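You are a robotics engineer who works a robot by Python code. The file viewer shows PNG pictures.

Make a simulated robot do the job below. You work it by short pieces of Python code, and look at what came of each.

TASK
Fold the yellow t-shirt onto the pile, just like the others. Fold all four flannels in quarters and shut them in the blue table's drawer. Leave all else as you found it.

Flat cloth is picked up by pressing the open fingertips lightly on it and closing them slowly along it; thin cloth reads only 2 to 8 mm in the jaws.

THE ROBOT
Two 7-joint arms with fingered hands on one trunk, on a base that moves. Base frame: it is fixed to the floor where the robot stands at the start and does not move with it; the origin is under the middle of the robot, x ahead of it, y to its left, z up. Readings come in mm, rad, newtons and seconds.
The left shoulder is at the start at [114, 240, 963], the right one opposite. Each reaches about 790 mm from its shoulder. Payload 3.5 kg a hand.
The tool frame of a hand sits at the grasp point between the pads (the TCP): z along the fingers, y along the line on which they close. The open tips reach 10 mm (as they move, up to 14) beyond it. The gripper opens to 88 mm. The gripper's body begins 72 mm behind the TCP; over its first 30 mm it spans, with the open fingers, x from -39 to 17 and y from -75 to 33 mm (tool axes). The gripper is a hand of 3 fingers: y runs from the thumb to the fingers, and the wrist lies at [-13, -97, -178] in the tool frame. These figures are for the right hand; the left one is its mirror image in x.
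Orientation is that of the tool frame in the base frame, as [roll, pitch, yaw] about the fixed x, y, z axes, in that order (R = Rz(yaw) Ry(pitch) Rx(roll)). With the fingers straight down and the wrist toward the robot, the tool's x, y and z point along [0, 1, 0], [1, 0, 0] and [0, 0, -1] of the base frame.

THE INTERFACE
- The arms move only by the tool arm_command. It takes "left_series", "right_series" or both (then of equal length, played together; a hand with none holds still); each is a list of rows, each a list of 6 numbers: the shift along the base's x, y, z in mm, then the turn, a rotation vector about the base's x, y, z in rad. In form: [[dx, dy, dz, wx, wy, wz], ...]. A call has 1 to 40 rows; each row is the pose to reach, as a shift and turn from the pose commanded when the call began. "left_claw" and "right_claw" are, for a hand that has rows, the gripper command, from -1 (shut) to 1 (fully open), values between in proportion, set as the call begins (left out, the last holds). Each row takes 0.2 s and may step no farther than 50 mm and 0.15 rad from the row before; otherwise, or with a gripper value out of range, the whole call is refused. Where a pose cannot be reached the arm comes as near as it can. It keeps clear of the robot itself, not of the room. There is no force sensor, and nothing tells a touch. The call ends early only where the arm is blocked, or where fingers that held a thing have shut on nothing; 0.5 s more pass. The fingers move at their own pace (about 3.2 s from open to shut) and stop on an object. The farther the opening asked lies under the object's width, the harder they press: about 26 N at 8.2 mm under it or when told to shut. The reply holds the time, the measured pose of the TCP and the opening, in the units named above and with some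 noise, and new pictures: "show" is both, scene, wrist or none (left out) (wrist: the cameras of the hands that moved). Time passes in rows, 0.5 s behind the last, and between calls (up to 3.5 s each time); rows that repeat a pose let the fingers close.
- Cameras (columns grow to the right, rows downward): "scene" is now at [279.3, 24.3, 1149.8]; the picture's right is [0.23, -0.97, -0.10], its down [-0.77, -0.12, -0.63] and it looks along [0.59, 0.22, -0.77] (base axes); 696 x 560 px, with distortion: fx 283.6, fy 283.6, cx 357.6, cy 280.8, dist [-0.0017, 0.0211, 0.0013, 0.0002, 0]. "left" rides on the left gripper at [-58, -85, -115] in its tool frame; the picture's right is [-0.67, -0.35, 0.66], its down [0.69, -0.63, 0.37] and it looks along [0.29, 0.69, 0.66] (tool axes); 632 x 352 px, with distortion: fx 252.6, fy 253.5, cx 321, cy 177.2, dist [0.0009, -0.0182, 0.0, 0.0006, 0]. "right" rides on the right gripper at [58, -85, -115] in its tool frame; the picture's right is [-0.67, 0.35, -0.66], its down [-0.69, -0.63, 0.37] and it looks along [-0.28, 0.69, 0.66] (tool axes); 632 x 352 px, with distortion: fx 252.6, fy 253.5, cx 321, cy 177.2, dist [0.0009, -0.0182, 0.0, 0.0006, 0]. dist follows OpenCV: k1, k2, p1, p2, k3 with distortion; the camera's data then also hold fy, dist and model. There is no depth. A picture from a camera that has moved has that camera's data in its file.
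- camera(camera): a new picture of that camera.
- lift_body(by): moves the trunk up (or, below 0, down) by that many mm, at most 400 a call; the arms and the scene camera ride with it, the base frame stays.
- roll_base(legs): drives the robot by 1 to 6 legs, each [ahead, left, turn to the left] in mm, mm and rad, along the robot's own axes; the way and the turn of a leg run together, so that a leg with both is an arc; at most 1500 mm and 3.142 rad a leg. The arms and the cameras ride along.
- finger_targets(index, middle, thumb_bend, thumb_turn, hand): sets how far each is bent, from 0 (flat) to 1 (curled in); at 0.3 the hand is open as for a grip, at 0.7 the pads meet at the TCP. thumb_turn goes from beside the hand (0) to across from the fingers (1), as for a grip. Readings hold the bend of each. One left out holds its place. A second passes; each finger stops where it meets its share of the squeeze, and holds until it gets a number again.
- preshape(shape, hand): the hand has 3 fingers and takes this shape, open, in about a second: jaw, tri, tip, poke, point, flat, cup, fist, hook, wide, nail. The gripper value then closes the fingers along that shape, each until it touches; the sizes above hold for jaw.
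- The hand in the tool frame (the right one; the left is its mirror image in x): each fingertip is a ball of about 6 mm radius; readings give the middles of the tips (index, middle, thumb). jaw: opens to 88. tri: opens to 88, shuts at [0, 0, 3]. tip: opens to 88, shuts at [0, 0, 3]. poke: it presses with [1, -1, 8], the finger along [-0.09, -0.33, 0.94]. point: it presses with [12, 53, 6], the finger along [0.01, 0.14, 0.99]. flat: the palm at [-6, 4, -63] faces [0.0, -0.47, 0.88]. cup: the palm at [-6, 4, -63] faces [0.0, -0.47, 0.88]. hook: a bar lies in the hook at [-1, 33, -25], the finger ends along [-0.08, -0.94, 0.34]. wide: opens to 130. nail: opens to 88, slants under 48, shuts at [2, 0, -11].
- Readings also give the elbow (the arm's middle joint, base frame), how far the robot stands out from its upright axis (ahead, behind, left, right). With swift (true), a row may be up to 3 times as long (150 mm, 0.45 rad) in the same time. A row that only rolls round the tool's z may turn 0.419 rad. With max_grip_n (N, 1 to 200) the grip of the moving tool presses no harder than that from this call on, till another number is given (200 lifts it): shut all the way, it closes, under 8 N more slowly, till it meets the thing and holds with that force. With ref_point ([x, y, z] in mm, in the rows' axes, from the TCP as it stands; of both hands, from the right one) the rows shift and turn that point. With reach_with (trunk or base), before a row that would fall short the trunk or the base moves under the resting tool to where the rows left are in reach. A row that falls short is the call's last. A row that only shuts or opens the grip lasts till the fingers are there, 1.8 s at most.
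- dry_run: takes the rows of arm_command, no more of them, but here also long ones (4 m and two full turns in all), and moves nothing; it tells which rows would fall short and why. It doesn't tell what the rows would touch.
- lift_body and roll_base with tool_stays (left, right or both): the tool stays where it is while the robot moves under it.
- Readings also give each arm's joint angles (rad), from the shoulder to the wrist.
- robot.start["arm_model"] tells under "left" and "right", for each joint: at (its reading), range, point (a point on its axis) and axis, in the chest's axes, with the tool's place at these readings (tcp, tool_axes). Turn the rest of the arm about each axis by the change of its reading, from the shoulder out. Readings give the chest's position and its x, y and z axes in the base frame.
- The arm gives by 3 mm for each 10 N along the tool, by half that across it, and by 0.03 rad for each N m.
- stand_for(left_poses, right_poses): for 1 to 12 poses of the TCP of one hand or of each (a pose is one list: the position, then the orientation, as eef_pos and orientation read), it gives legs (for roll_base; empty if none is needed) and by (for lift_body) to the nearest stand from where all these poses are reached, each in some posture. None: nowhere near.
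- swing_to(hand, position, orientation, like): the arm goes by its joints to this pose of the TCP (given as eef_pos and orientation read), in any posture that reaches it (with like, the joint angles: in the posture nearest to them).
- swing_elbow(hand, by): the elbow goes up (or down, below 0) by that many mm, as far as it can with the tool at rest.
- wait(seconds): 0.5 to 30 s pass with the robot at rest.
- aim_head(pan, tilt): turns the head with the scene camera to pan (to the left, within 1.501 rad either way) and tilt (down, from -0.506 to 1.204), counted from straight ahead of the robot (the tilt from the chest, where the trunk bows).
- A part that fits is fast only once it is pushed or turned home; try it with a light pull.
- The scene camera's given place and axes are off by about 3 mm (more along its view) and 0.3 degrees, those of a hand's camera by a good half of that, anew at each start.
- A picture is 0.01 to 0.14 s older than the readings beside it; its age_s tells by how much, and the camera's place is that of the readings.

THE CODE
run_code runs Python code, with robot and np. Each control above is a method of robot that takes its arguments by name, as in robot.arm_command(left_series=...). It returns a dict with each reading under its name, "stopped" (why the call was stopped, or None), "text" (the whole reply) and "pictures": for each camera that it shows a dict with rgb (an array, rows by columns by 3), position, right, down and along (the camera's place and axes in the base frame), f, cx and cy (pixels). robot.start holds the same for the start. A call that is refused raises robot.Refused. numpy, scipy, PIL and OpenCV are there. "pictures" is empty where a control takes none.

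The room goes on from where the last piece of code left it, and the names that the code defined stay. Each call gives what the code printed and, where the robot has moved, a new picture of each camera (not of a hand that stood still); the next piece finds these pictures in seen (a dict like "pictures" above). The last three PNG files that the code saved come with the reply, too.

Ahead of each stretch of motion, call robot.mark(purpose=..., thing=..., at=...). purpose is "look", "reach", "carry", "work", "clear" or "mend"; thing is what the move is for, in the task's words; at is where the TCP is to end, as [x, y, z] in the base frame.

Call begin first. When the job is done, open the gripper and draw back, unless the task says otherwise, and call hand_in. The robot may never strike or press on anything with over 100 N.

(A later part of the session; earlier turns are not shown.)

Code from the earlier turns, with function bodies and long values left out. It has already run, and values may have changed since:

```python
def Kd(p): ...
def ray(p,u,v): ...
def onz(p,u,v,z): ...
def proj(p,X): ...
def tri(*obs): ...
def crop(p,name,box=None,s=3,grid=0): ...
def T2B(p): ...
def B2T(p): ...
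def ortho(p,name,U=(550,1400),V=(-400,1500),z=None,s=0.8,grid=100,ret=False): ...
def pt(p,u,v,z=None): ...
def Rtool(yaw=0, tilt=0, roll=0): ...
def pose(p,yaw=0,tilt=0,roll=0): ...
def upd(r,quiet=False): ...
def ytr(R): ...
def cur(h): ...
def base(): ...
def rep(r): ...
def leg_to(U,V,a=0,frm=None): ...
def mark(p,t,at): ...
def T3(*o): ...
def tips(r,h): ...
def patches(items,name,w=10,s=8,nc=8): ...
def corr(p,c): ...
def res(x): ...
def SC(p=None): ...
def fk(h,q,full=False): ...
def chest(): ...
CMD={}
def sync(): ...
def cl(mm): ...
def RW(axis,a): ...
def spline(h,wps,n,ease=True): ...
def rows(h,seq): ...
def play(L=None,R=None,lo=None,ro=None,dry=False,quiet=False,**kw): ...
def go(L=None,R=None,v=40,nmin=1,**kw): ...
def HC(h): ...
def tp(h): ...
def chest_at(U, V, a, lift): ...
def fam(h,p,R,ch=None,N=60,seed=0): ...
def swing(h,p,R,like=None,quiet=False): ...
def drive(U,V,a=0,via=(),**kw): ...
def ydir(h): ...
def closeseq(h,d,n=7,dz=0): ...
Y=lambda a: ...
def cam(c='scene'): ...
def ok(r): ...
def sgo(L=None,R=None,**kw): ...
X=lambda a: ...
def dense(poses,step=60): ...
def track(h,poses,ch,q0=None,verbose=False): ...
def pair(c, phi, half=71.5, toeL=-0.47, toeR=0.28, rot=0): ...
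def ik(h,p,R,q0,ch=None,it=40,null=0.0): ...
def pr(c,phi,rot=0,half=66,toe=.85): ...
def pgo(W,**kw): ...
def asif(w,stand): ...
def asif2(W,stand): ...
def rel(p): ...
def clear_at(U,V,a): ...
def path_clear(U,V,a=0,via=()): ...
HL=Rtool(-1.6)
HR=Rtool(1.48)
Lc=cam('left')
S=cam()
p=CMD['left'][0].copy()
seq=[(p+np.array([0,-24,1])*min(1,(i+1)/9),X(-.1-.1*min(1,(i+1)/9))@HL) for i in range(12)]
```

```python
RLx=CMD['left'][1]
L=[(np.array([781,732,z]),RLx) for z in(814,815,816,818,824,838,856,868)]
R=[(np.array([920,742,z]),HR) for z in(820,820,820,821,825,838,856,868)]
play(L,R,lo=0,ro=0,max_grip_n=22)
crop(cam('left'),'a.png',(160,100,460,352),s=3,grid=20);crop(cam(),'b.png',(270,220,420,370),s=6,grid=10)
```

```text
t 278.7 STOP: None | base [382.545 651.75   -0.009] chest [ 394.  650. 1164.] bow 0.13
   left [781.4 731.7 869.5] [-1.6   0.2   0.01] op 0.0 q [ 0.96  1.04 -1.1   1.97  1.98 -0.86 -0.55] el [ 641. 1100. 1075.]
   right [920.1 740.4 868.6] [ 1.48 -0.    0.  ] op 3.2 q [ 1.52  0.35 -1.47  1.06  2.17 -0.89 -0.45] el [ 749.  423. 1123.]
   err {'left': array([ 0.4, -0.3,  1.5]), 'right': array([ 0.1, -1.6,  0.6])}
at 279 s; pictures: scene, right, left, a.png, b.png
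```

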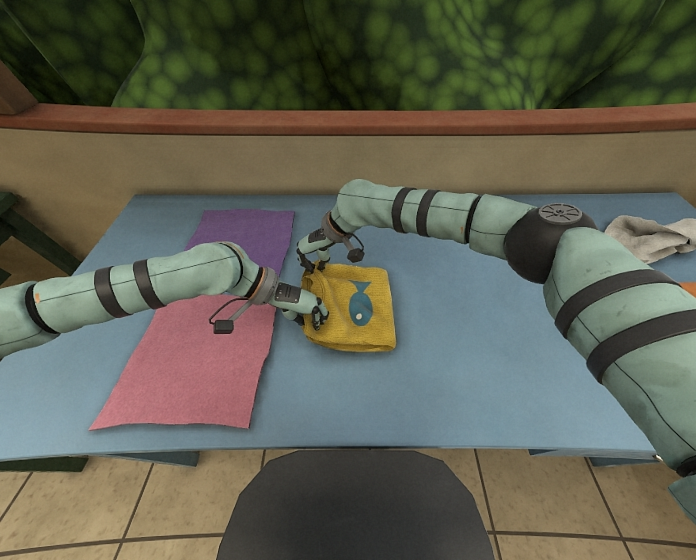

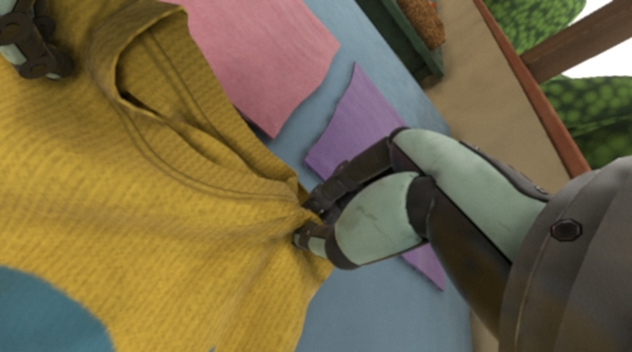

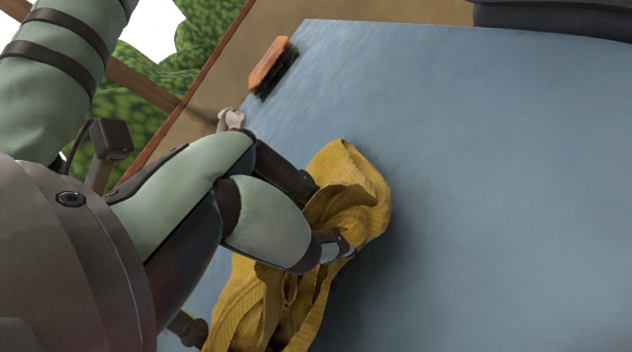

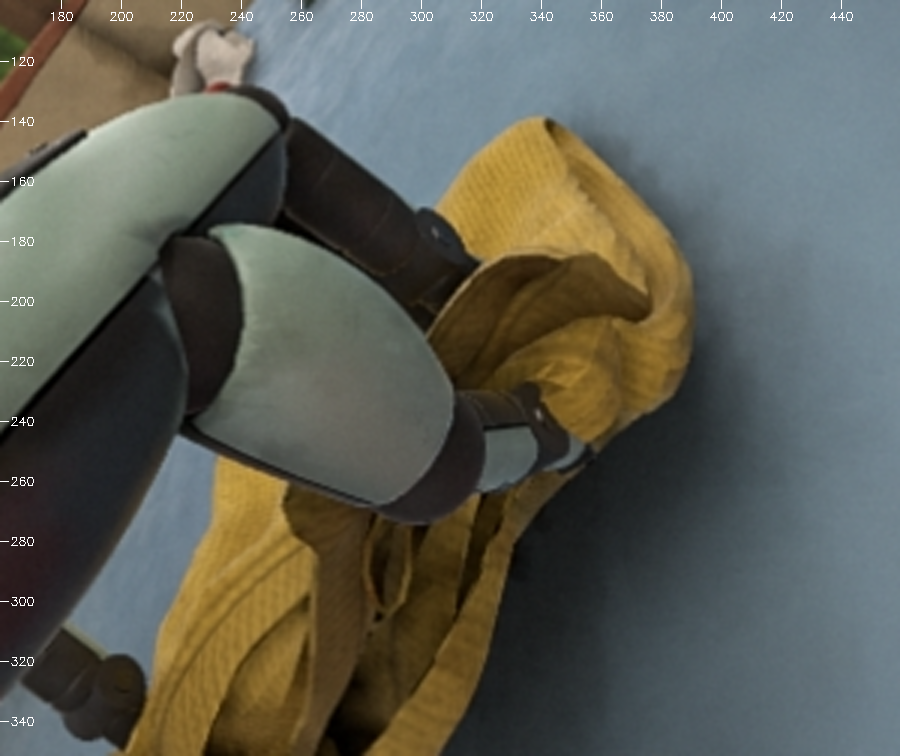

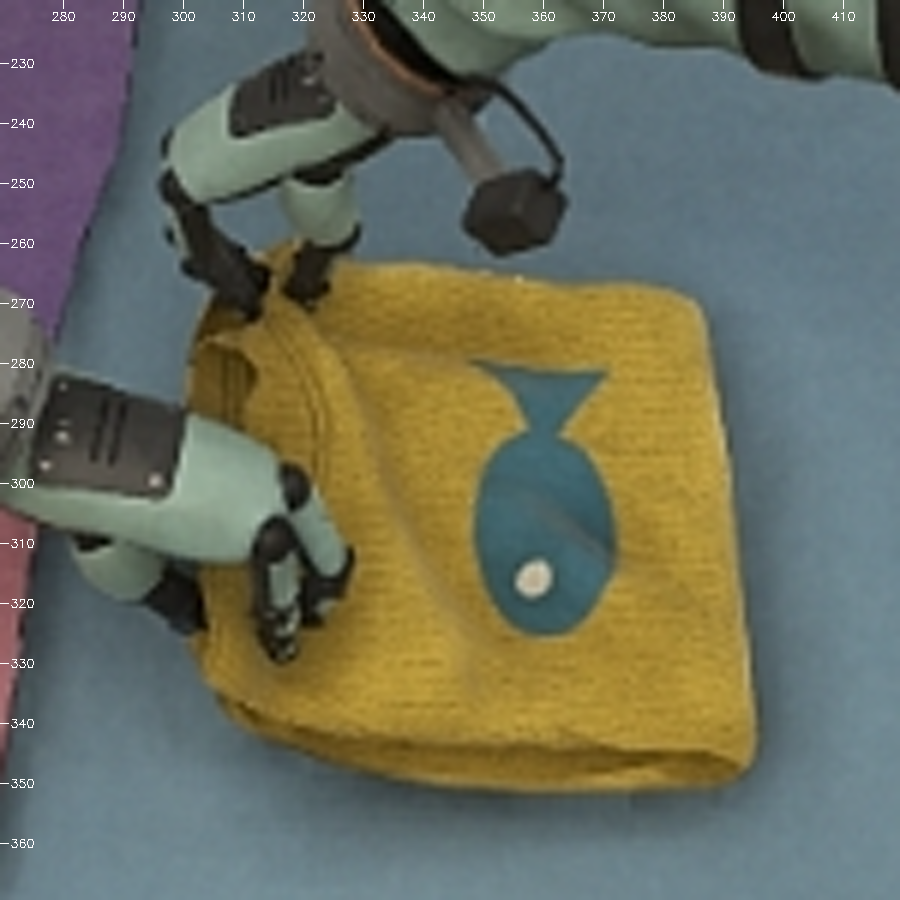

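```python
BP=(350,60,0)
def two(U,V,z,dv=0,dz=0,rl=-.2,rr=0): return (np.array([U-70,V-dv,z-dz]),X(rl)@HL),(np.array([U+70,V+dv,z+dz]),X(rr)@HR)
UP=[two(850,690,940,3,2),two(846,600,1010,1,4,-.1,.1),two(838,500,1065,0,4.5,0,.15),two(830,400,1088,0,4.5,0,.15)]
LY=[two(798,-200,1045,0,4.5,0,.15),two(798,-120,1020,2,4,-.05,.1),two(798,-55,950,4,2,-.1,.05),two(798,-28,885,4.5,0,-.3,-.1),two(798,25,880,4.5,0,-.3,-.1)]
W=UP+asif2(LY,BP)
r=go([w[0] for w in W],[w[1] for w in W],dry=True); print(path_clear(*BP).min())
if ok(r):
    mark('carry','yellow t-shirt',[728,-32,885]); pgo(UP,v=26)
```

```text
every row is in reach
18.809898784848656
every row is in reach
t 287.5 STOP: None | base [382.514 651.655  -0.009] chest [ 394.  647. 1163.] bow 0.13
   left [ 760.3  397.7 1084. ] [-1.6 -0.  -0. ] op 0.0 q [ 1.92  0.15 -1.19  1.26  2.09 -1.2   0.24] el [ 732.  778. 1234.]
   right [ 899.5  399.2 1092.5] [1.48 0.15 0.01] op 2.9 q [ 1.41  1.32 -1.02  1.47  2.8  -1.56 -0.59] el [ 634.  175. 1210.]
   err {'left': array([ 0.3, -2.3,  0.5]), 'right': array([-0.5, -0.8,  0. ])}
at 287 s; pictures: scene, right, left
```

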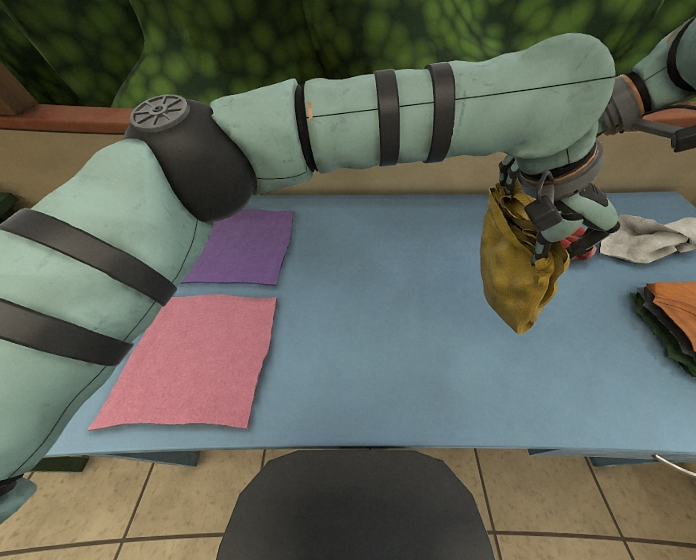

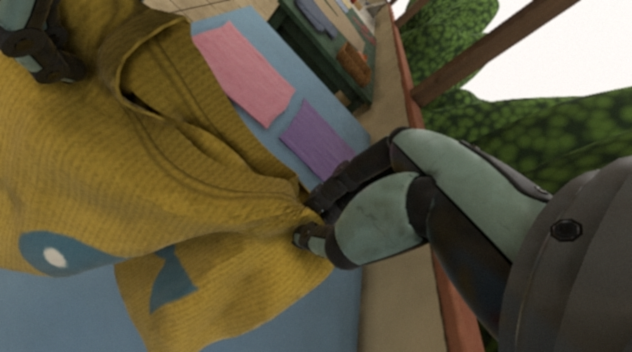

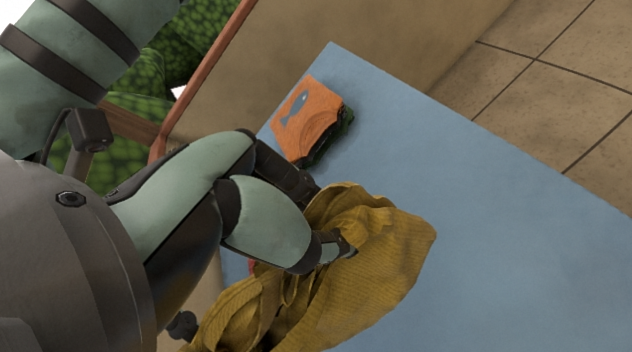

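```python
drive(*BP)
```

```text
t 291.6 STOP: None | base [356.099  62.868   0.   ] chest [ 365.   60. 1163.] bow 0.13
   left [ 732.  -187.8 1084. ] [-1.6 -0.  -0. ] op 0.0 q [ 1.92  0.14 -1.19  1.26  2.09 -1.2   0.25] el [ 702.  194. 1234.]
   right [ 871.8 -185.8 1092.2] [1.48 0.15 0.01] op 2.9 q [ 1.41  1.32 -1.02  1.46  2.8  -1.56 -0.59] el [ 607. -409. 1210.]
at 292 s; pictures: scene, right, left
```

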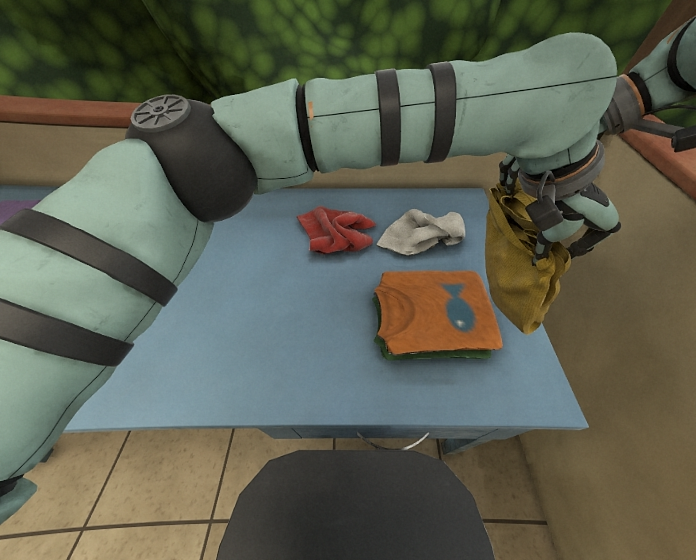

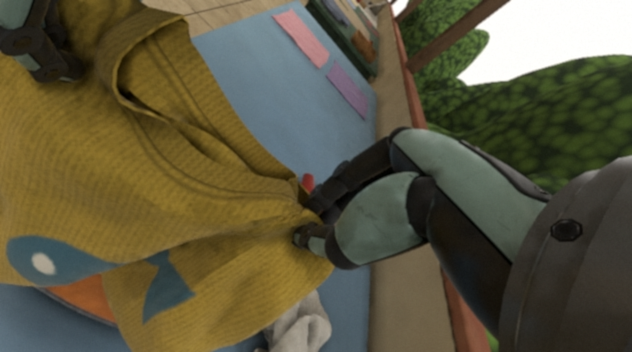

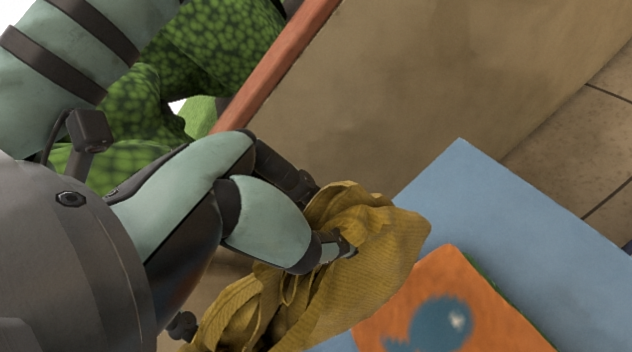

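```python
S=cam();Lc=cam('left');Rc=cam('right')
crop(S,'a.png',(350,170,630,390),s=4,grid=20);crop(Lc,'b.png',(160,100,520,352),s=3,grid=20);crop(Rc,'c.png',(0,100,400,352),s=3,grid=20)
```

```text
at 293 s; pictures: a.png, b.png, c.png
```

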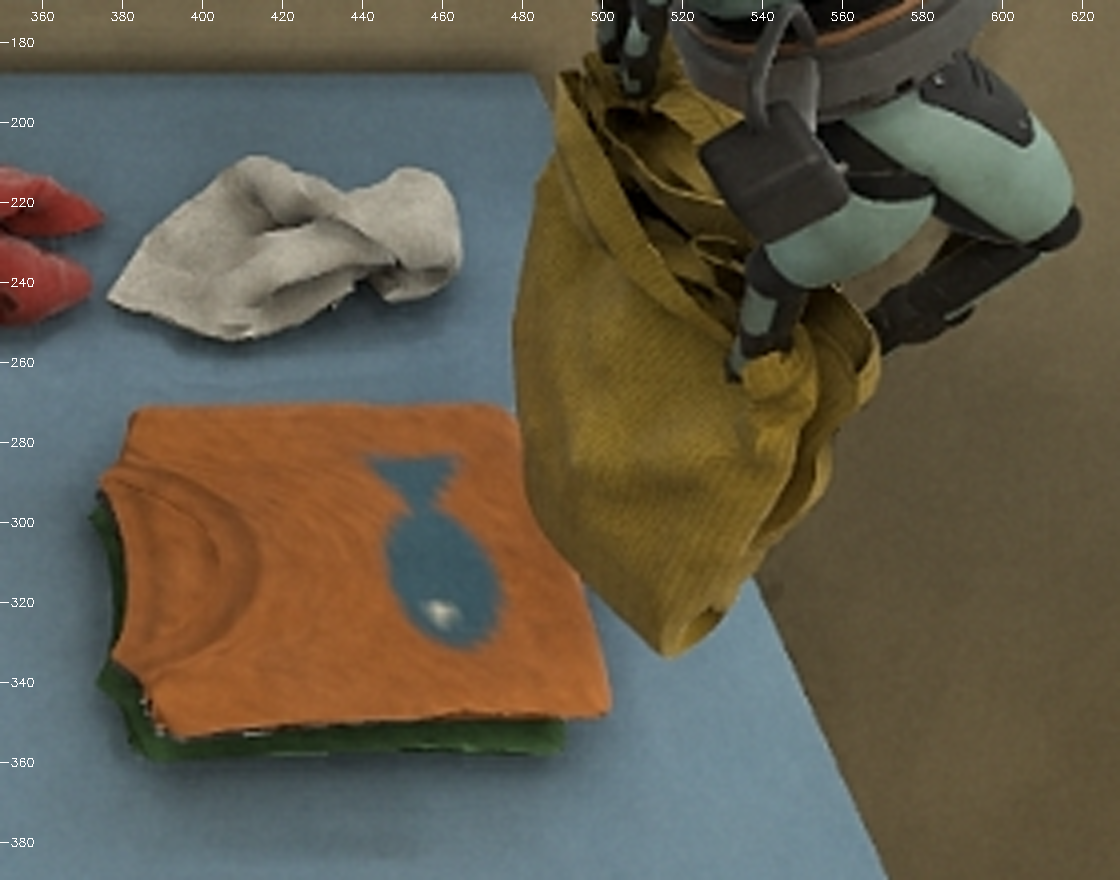

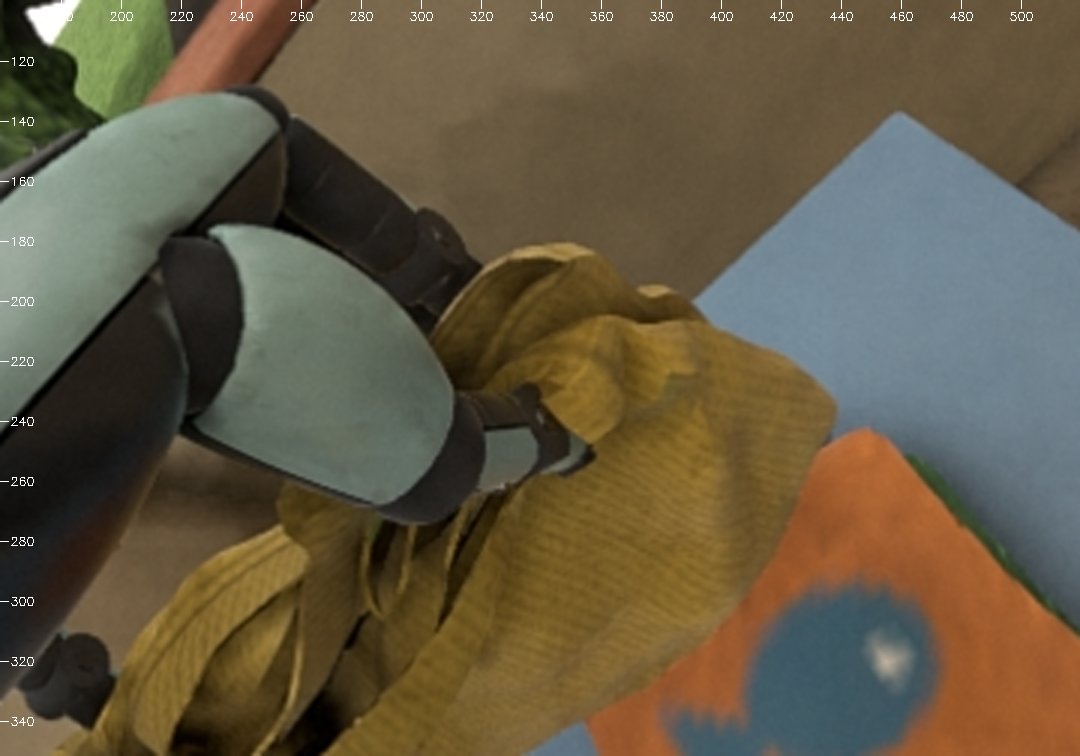

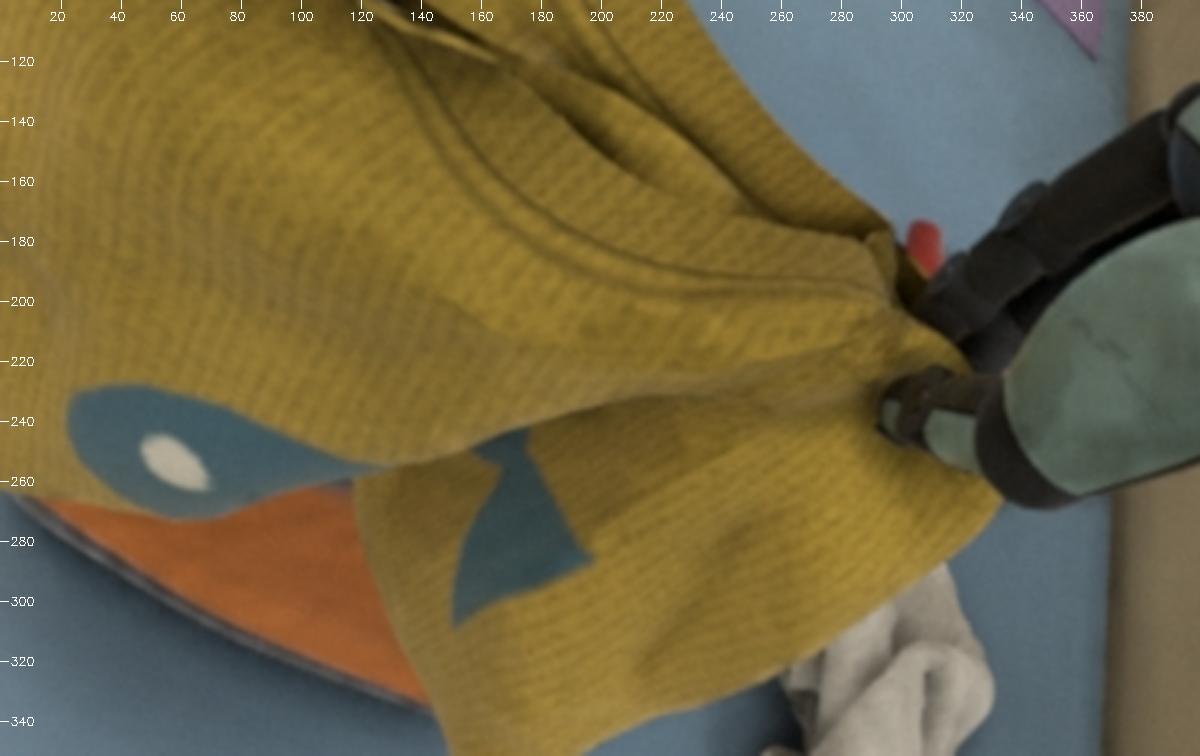

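```python
print(T3((S,516,334),(Lc,438,238)),pt(Rc,150,350,900),pt(Rc,118,262,900))
print([pt(S,u,v,z).round(0) for u,v,z in((377,334,848),(374.5,290,847),(394,354,850),(384,272,855),(502,348,852),(476,272,850))])
LY=[two(799,-205,1062,0,4.5,0,.15),two(799,-195,1040,0,4.5,0,.15),two(799,-125,1016,2,4,-.05,.1),two(799,-62,952,4,2,-.15,.05),two(799,-33,888,4.5,0,-.35,-.1)]
pgo(LY,v=16)
S=cam();ortho(S,'a.png',U=(580,1050),V=(-330,150),s=2,grid=50,z=875)
```

```text
(array([ 708. , -203.7,  923.4]), [2.9, 2.9]) [ 873.324 -235.205  900.   ] [ 805.855 -187.008  900.   ]
[array([742.,  22., 848.]), array([848.,  24., 847.]), array([700.,  -8., 850.]), array([893.,   2., 855.]), array([ 712., -214.,  852.]), array([ 898., -210.,  850.])]
every row is in reach
t 297.8 STOP: None | base [356.099  62.868   0.   ] chest [ 365.   63. 1162.] bow 0.13
   left [728.2 -34.4 888.6] [-1.6   0.35  0.01] op 0.0 q [ 1.18  0.62 -1.28  1.87  1.53 -0.61 -0.11] el [ 683.  397. 1054.]
   right [868.9 -27.3 888. ] [ 1.48 -0.1  -0.02] op 2.9 q [ 1.36  0.87 -1.32  1.55  2.06 -1.08 -0.37] el [ 685. -320. 1133.]
   err {'left': array([-0.8,  3.1,  0.6]), 'right': array([-0.1,  1.2,  0. ])}
at 298 s; pictures: scene, right, left, a.png
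```

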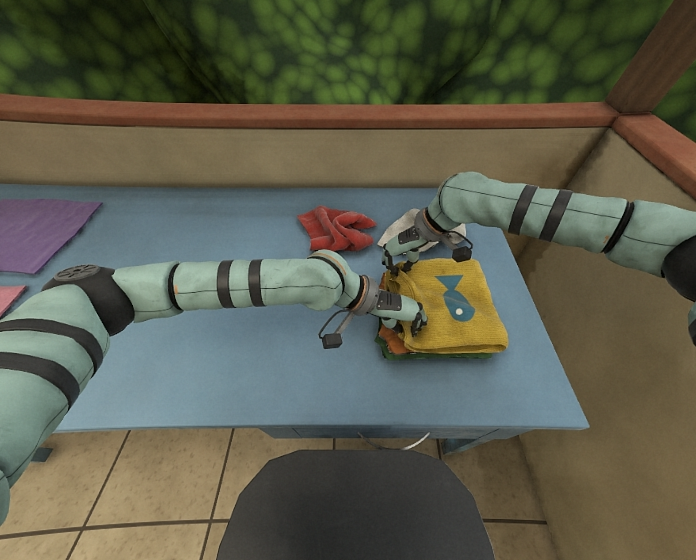

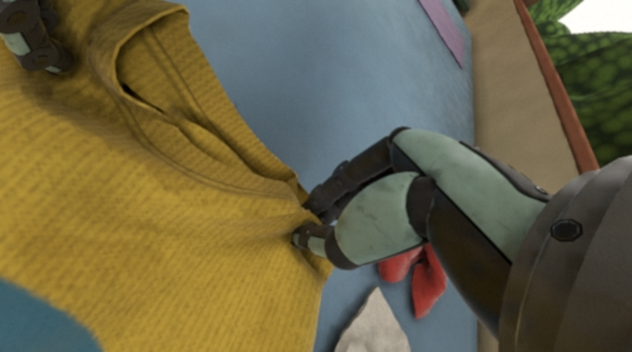

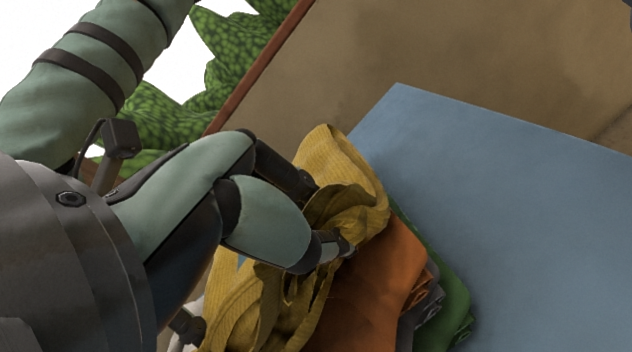

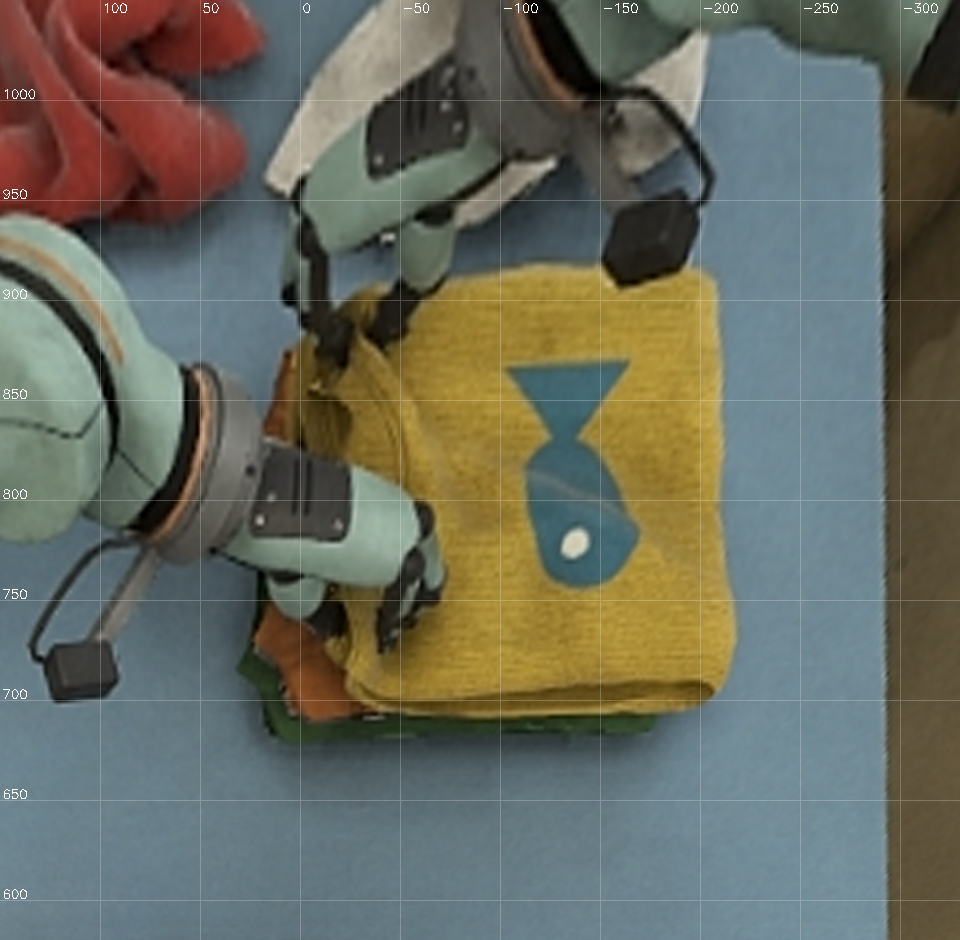

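```python
pgo([two(797,-31,874,4.5,0,-.35,-.1)],v=8,quiet=True)
mark('clear','yellow t-shirt',[727,60,930])
W=[two(797,V,z,4.5,0,rl,rr) for V,z,rl,rr in((-30,874,-.35,-.1),(-27,874,-.35,-.1),(-23,874,-.33,-.1),(-17,874,-.3,-.08),(-9,874,-.25,-.05),(1,873,-.2,0),(12,872,-.15,0),(24,871,-.1,0),(36,870,-.05,0),(48,870,0,0),(60,885,0,0),(70,915,0,0),(85,945,0,0))]
if ok(play([w[0] for w in W],[w[1] for w in W],dry=True)): play([w[0] for w in W],[w[1] for w in W],lo=36,ro=36,max_grip_n=8)
S=cam();ortho(S,'a.png',U=(580,1050),V=(-330,150),s=2,grid=50,z=872)
```

```text
every row is in reach
every row is in reach
t 302.4 STOP: None | base [356.099  62.868   0.002] chest [ 365.   64. 1164.] bow 0.13
   left [725.9  84.3 945.5] [-1.6   0.01  0.  ] op 36.0 q [ 1.43  0.94 -1.32  2.11  1.83 -0.95  0.05] el [ 677.  460. 1161.]
   right [866.3  90.5 945.6] [ 1.48 -0.01 -0.  ] op 36.4 q [ 1.51  0.66 -1.3   1.47  2.06 -1.05 -0.19] el [ 715. -250. 1153.]
   err {'left': array([-1.1,  3.8,  0.5]), 'right': array([-0.7,  1. ,  0.6])}
at 302 s; pictures: scene, right, left, a.png
```

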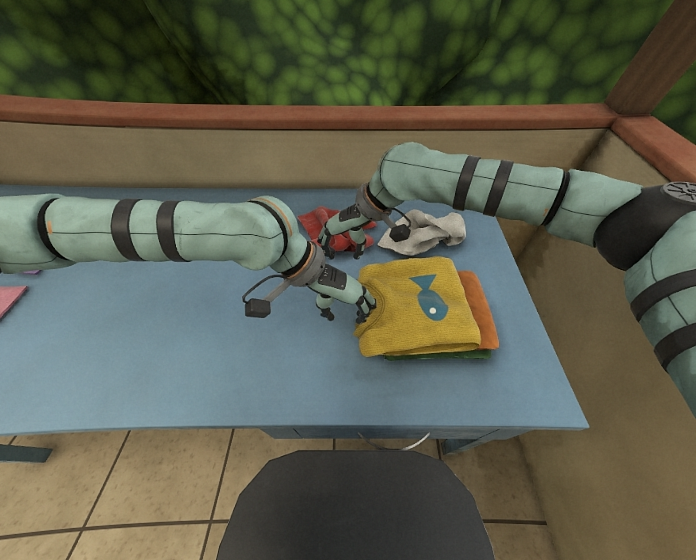

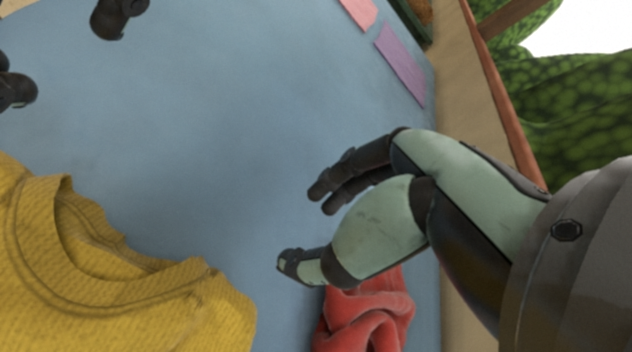

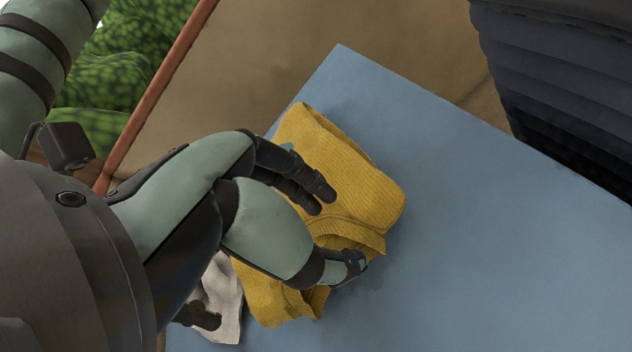

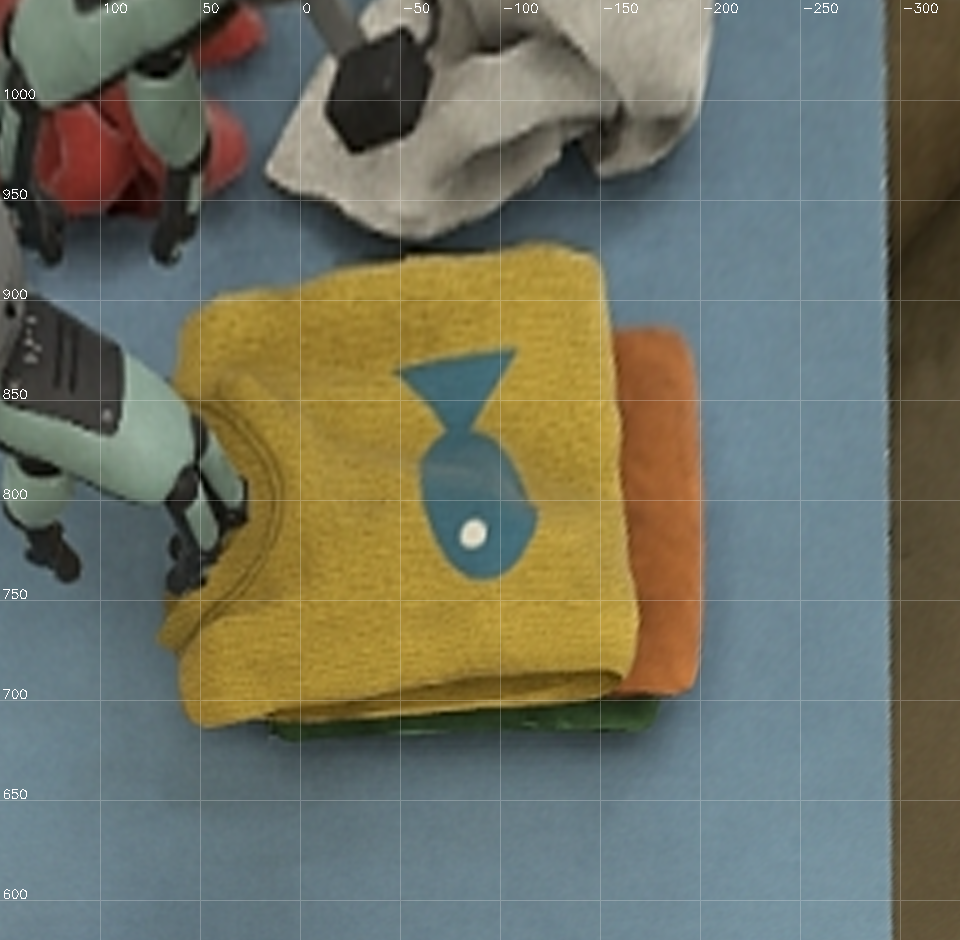

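```python
mark('mend','yellow t-shirt',[737,-160,871])
sgo([([742,-70,935],HL),([745,-114,905],HL),([745,-114,871],HL)],[([875,-55,935],HR),([878,-98,905],HR),([878,-98,871],HR)],v=24,quiet=True)
sgo([([738,-159,871],HL)],[([871,-153,871],HR)],v=8)
S=cam();ortho(S,'a.png',U=(580,1050),V=(-330,150),s=2,grid=50,z=872)
```

```text
every row is in reach
every row is in reach
t 307.2 STOP: None | base [356.099  62.868   0.   ] chest [ 364.   62. 1164.] bow 0.13
   left [ 737.5 -156.2  871.5] [-1.6  0.  -0. ] op 36.4 q [ 1.5   0.1  -1.4   1.31  1.67 -0.9   0.11] el [ 704.  221. 1101.]
   right [ 870.3 -153.1  871.5] [ 1.48  0.   -0.  ] op 36.7 q [ 1.12  1.1  -1.14  1.49  2.31 -1.16 -0.78] el [ 627. -388. 1116.]
   err {'left': array([-0.5,  2.8,  0.5]), 'right': array([-0.7, -0.1,  0.5])}
at 307 s; pictures: scene, right, left, a.png
```

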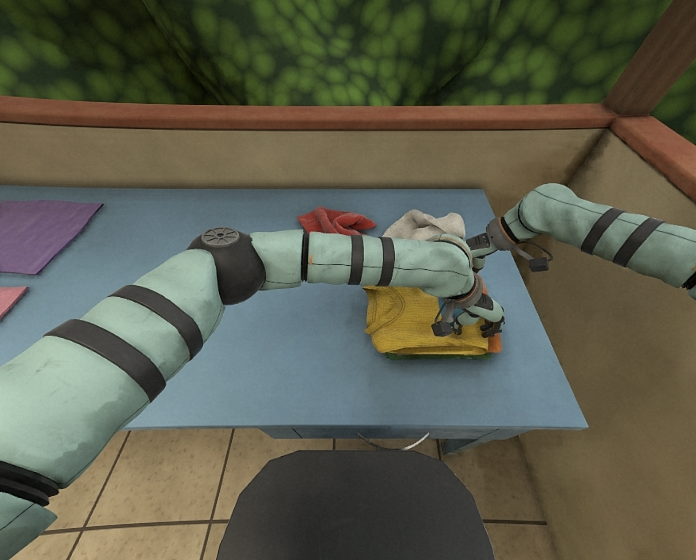

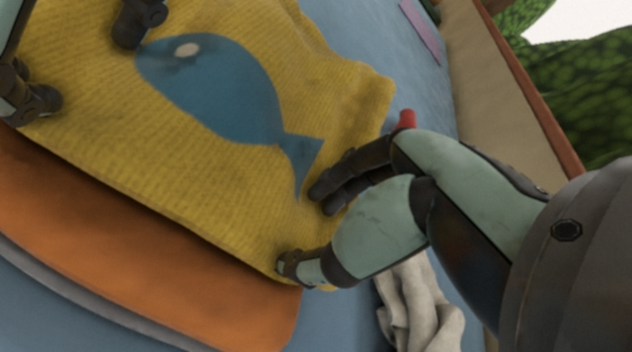

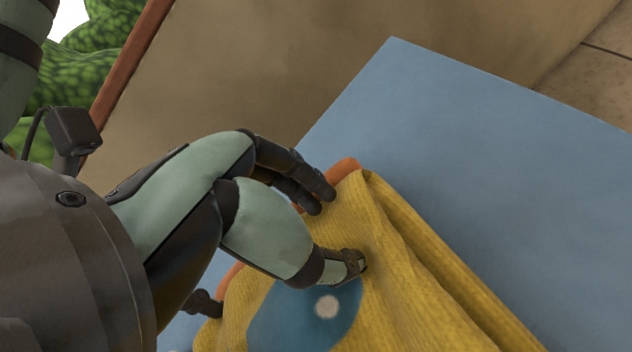

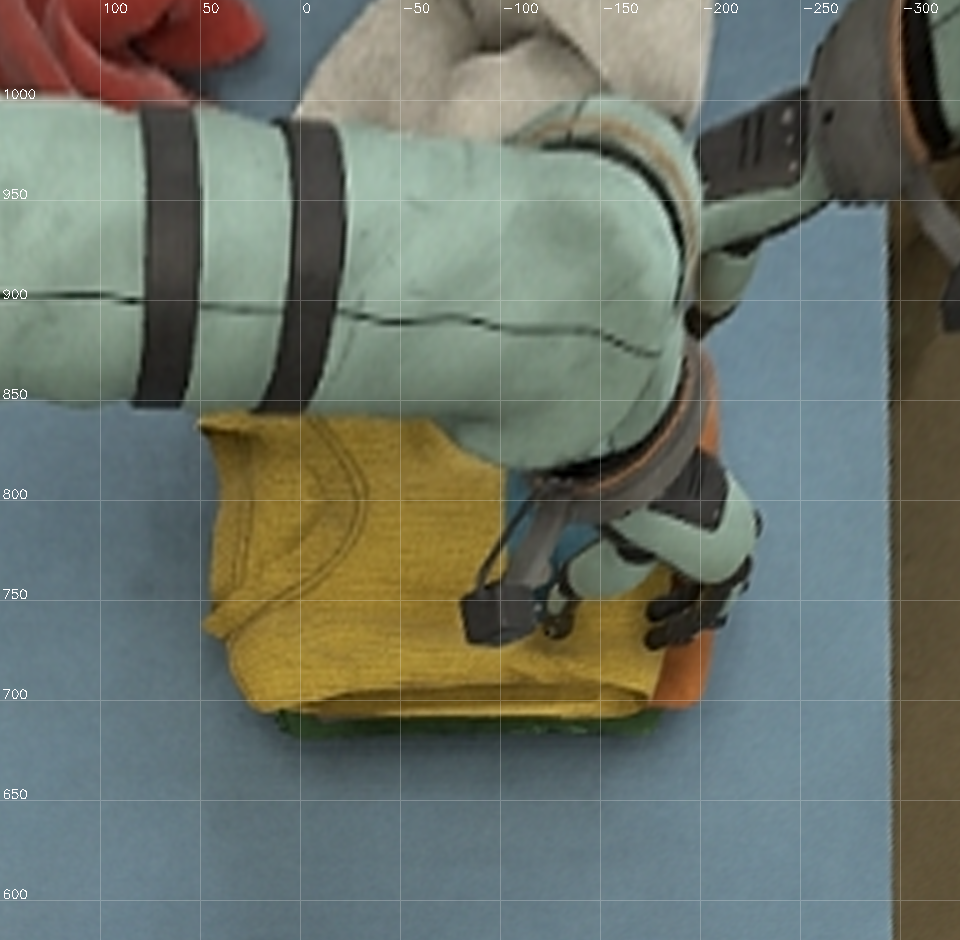

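```python
L=[(np.array([738,V,z]),HL) for V,z in((-159,867),(-159,864),(-164,864),(-171,864),(-178,864),(-184,864),(-184,864),(-184,880),(-184,905))]
R=[(np.array([871-(-153-V)*.15,V,z]),HR) for V,z in((-153,867),(-153,864),(-158,864),(-165,864),(-172,864),(-179,864),(-179,864),(-179,880),(-179,905))]
play(L,R,quiet=True)
mark('clear','yellow t-shirt',[800,250,960])
sgo([([745,-130,945],HL),([800,260,960],Rtool(-.5))],[([860,-215,945],HR),([820,-290,975],Rtool(.9))])
S=cam();ortho(S,'a.png',U=(580,1050),V=(-330,150),s=2,grid=50,z=872)
```

```text
every row is in reach
t 314.9 STOP: None | base [356.099  62.868   0.002] chest [ 363.   63. 1165.] bow 0.12
   left [799.1 263.6 960.3] [-0.5  0.   0. ] op 35.3 q [ 1.4   1.46 -1.39  2.27  1.3  -0.96  1.13] el [ 572.  558. 1215.]
   right [ 819.4 -288.4  975.4] [ 0.9  0.  -0. ] op 36.0 q [ 1.04  1.7  -1.08  1.85  2.34 -0.91 -0.44] el [ 501. -461. 1220.]
   err {'left': array([-0.9,  3.6,  0.3]), 'right': array([-0.6,  1.6,  0.4])}
at 315 s; pictures: scene, right, left, a.png
```

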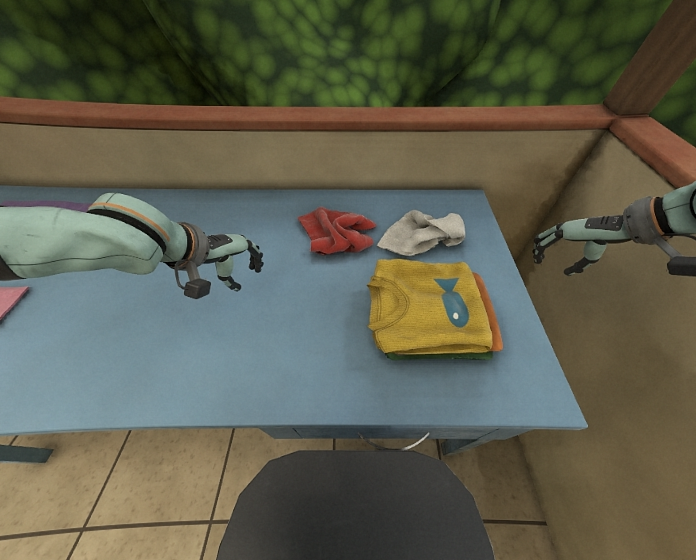

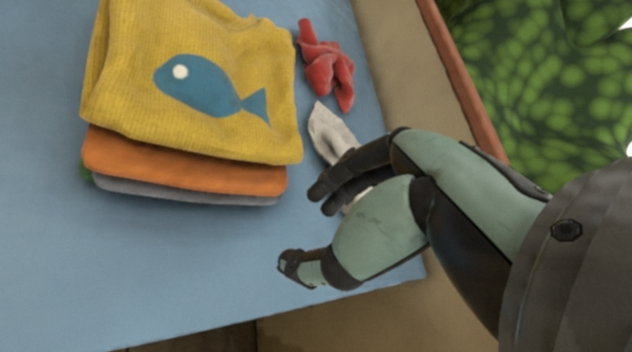

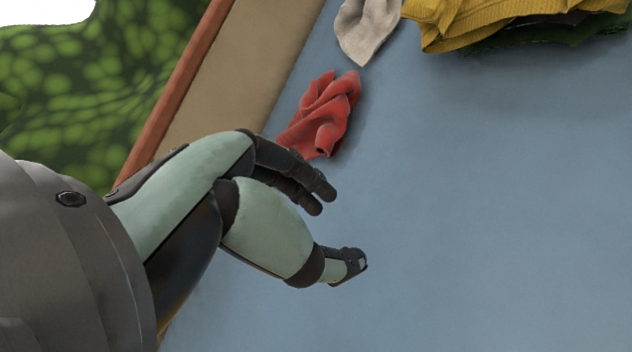

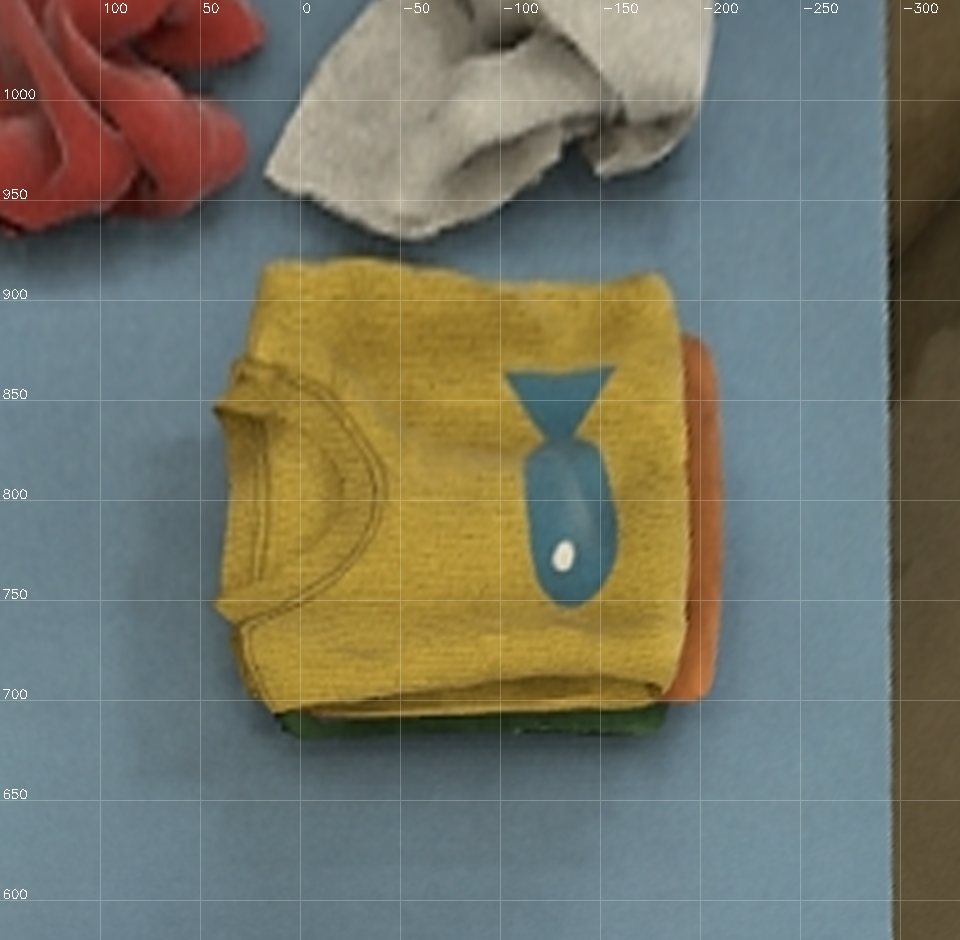

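```python
S=cam();Lc=cam('left');Rc=cam('right')
crop(S,'a.png',(355,245,515,370),s=7,grid=10);crop(Lc,'b.png',(380,0,632,100),s=5,grid=20);crop(Rc,'c.png',(60,0,330,220),s=4,grid=20)
print('eye',T3((S,455.5,315.5),(Rc,180,72)),'fold near',T3((S,491,349),(Rc,81,117)),'fold far',T3((S,467,262.5),(Rc,303,160)),'sh far',T3((S,378.5,260),(Lc,423,51)),'or near',T3((S,502,349),(Rc,83,160)),'or far',T3((S,480,274),(Rc,286,190)))
```

```text
eye (array([ 763.5, -126.3,  886.7]), [0.0, 0.0]) fold near (array([ 704.3, -185.1,  867.5]), [0.2, 0.2]) fold far (array([ 904.7, -182.6,  879.1]), [0.4, 0.4]) sh far (array([916.6,  14.3, 838.5]), [21.6, 21.6]) or near (array([ 710.4, -212.9,  853.6]), [0.0, 0.0]) or far (array([ 890.3, -215.6,  857.1]), [1.1, 1.1])
at 315 s; pictures: a.png, b.png, c.png
```

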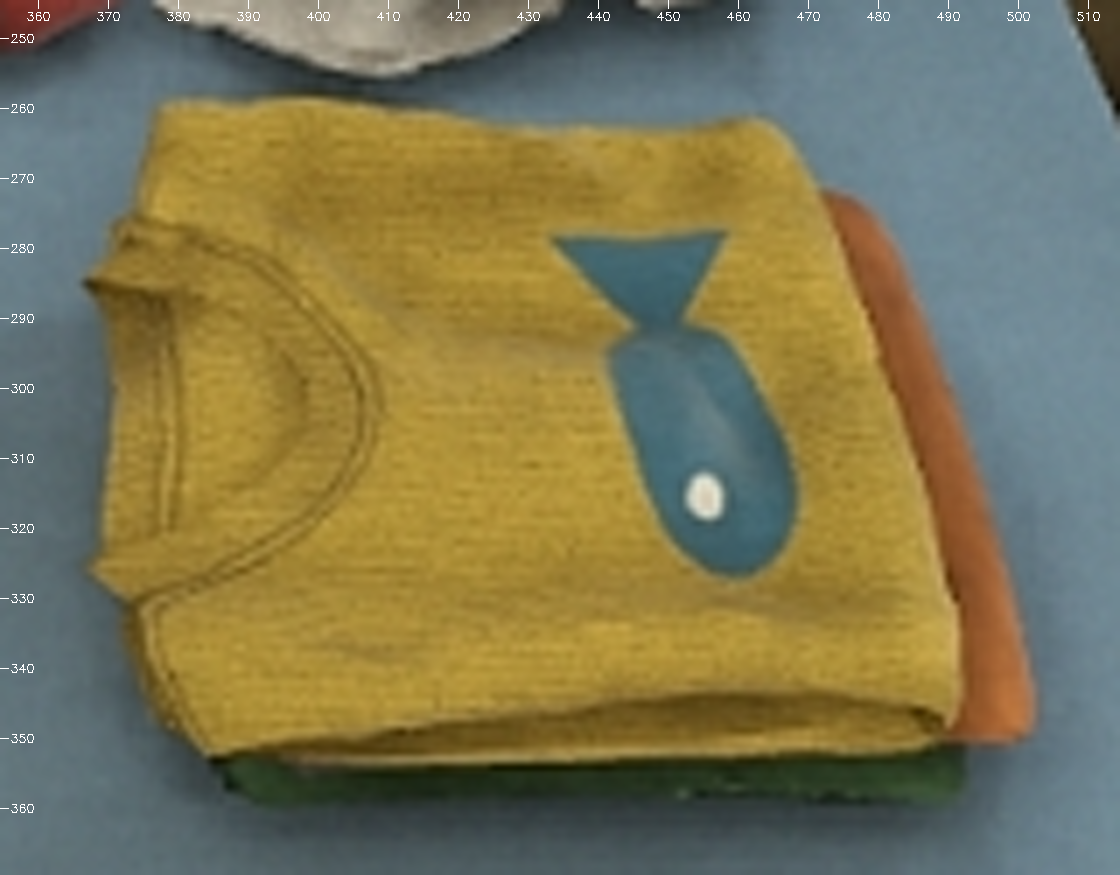

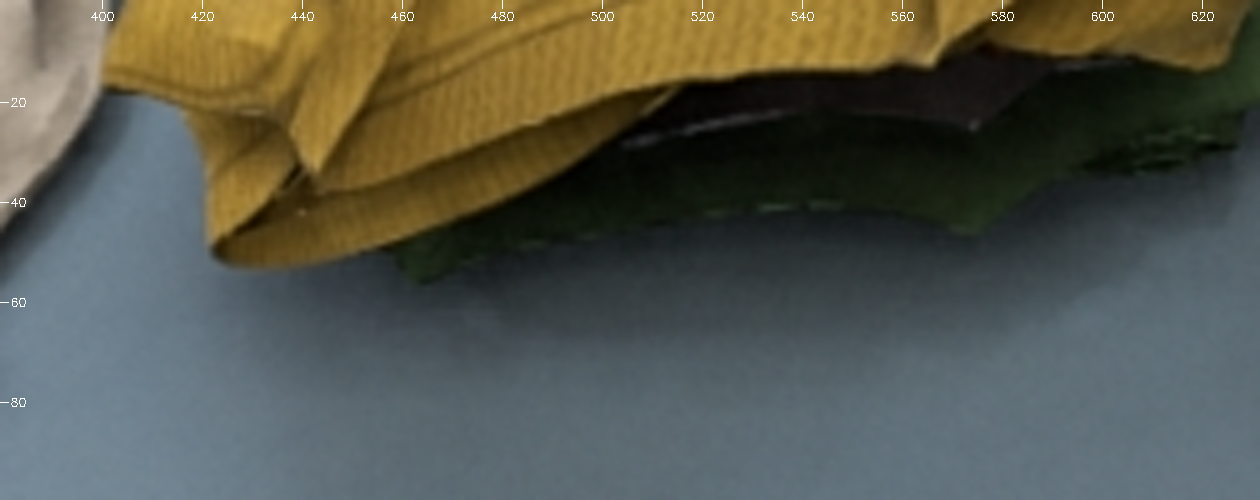

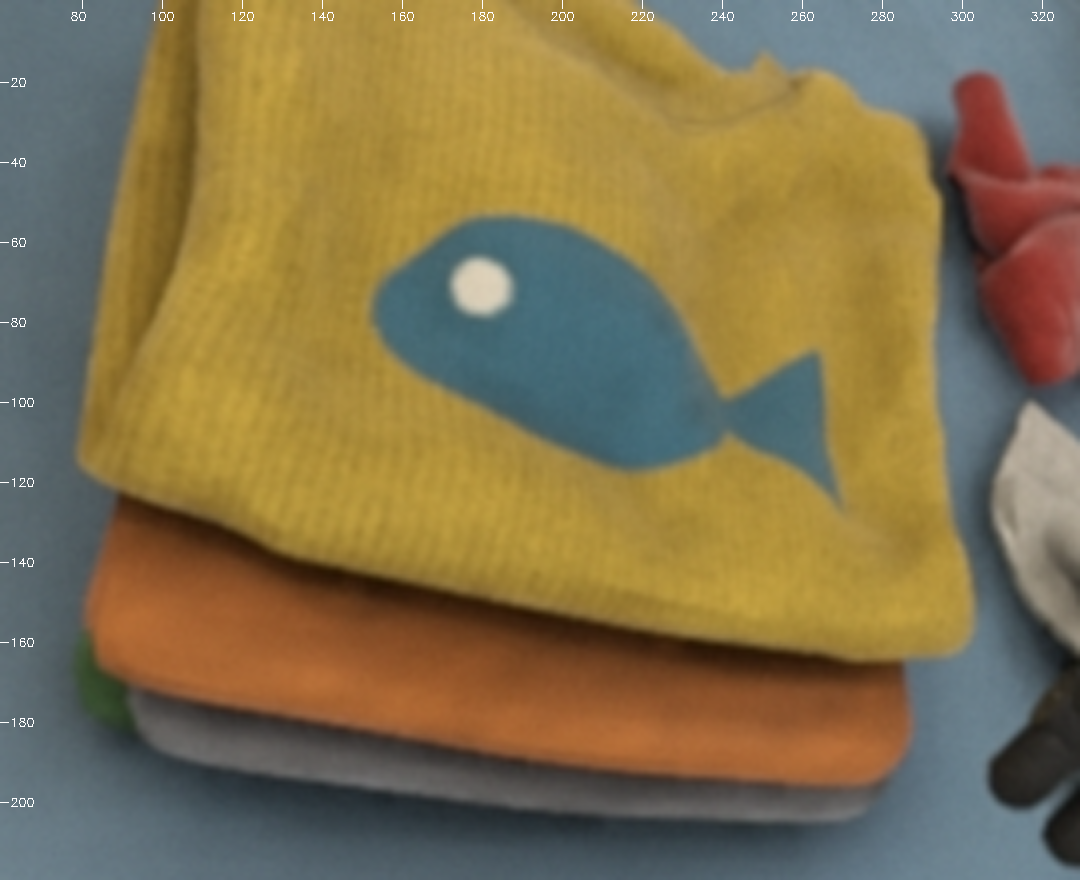

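```python
mark('mend','yellow t-shirt',[800,-195,870])
HR2=Rtool(1.55)
sgo(None,[([805,-200,925],Rtool(1.45)),([803,-180,895],HR2),([803,-179,866],HR2)],ro=34,v=24,max_grip_n=10,quiet=True)
play(None,closeseq('right',6,7),ro=0,max_grip_n=8)
crop(cam('right'),'b.png',(100,80,460,352),s=3)
sgo(None,[([802,-180,873],HR2),([799,-203,873],HR2)],v=7)
S=cam();ortho(S,'a.png',U=(580,1050),V=(-330,150),s=2,grid=50,z=872)
```

```text
every row is in reach
t 319.6 STOP: None | base [356.099  62.868   0.   ] chest [ 364.   63. 1164.] bow 0.13
   left [799.1 263.3 960. ] [-0.5  0.   0. ] op 35.3 q [ 1.4   1.46 -1.39  2.28  1.3  -0.96  1.14] el [ 572.  558. 1214.]
   right [ 802.6 -171.   866.8] [ 1.55 -0.   -0.  ] op 0.0 q [ 1.    1.27 -1.12  1.76  2.29 -1.08 -0.82] el [ 583. -425. 1127.]
   err {'right': array([-0.5,  2. ,  0.8])}
every row is in reach
t 322.2 STOP: None | base [356.099  62.868   0.   ] chest [ 364.   63. 1164.] bow 0.13
   left [799.2 263.2 960. ] [-0.5  0.   0. ] op 35.3 q [ 1.4   1.46 -1.39  2.28  1.3  -0.96  1.14] el [ 572.  558. 1214.]
   right [ 798.6 -202.   873.3] [ 1.55 -0.   -0.  ] op 0.0 q [ 0.96  1.34 -1.08  1.74  2.37 -1.13 -0.9 ] el [ 568. -436. 1136.]
   err {'right': array([-0.4,  1. ,  0.3])}
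at 322 s; pictures: scene, right, b.png, a.png
```

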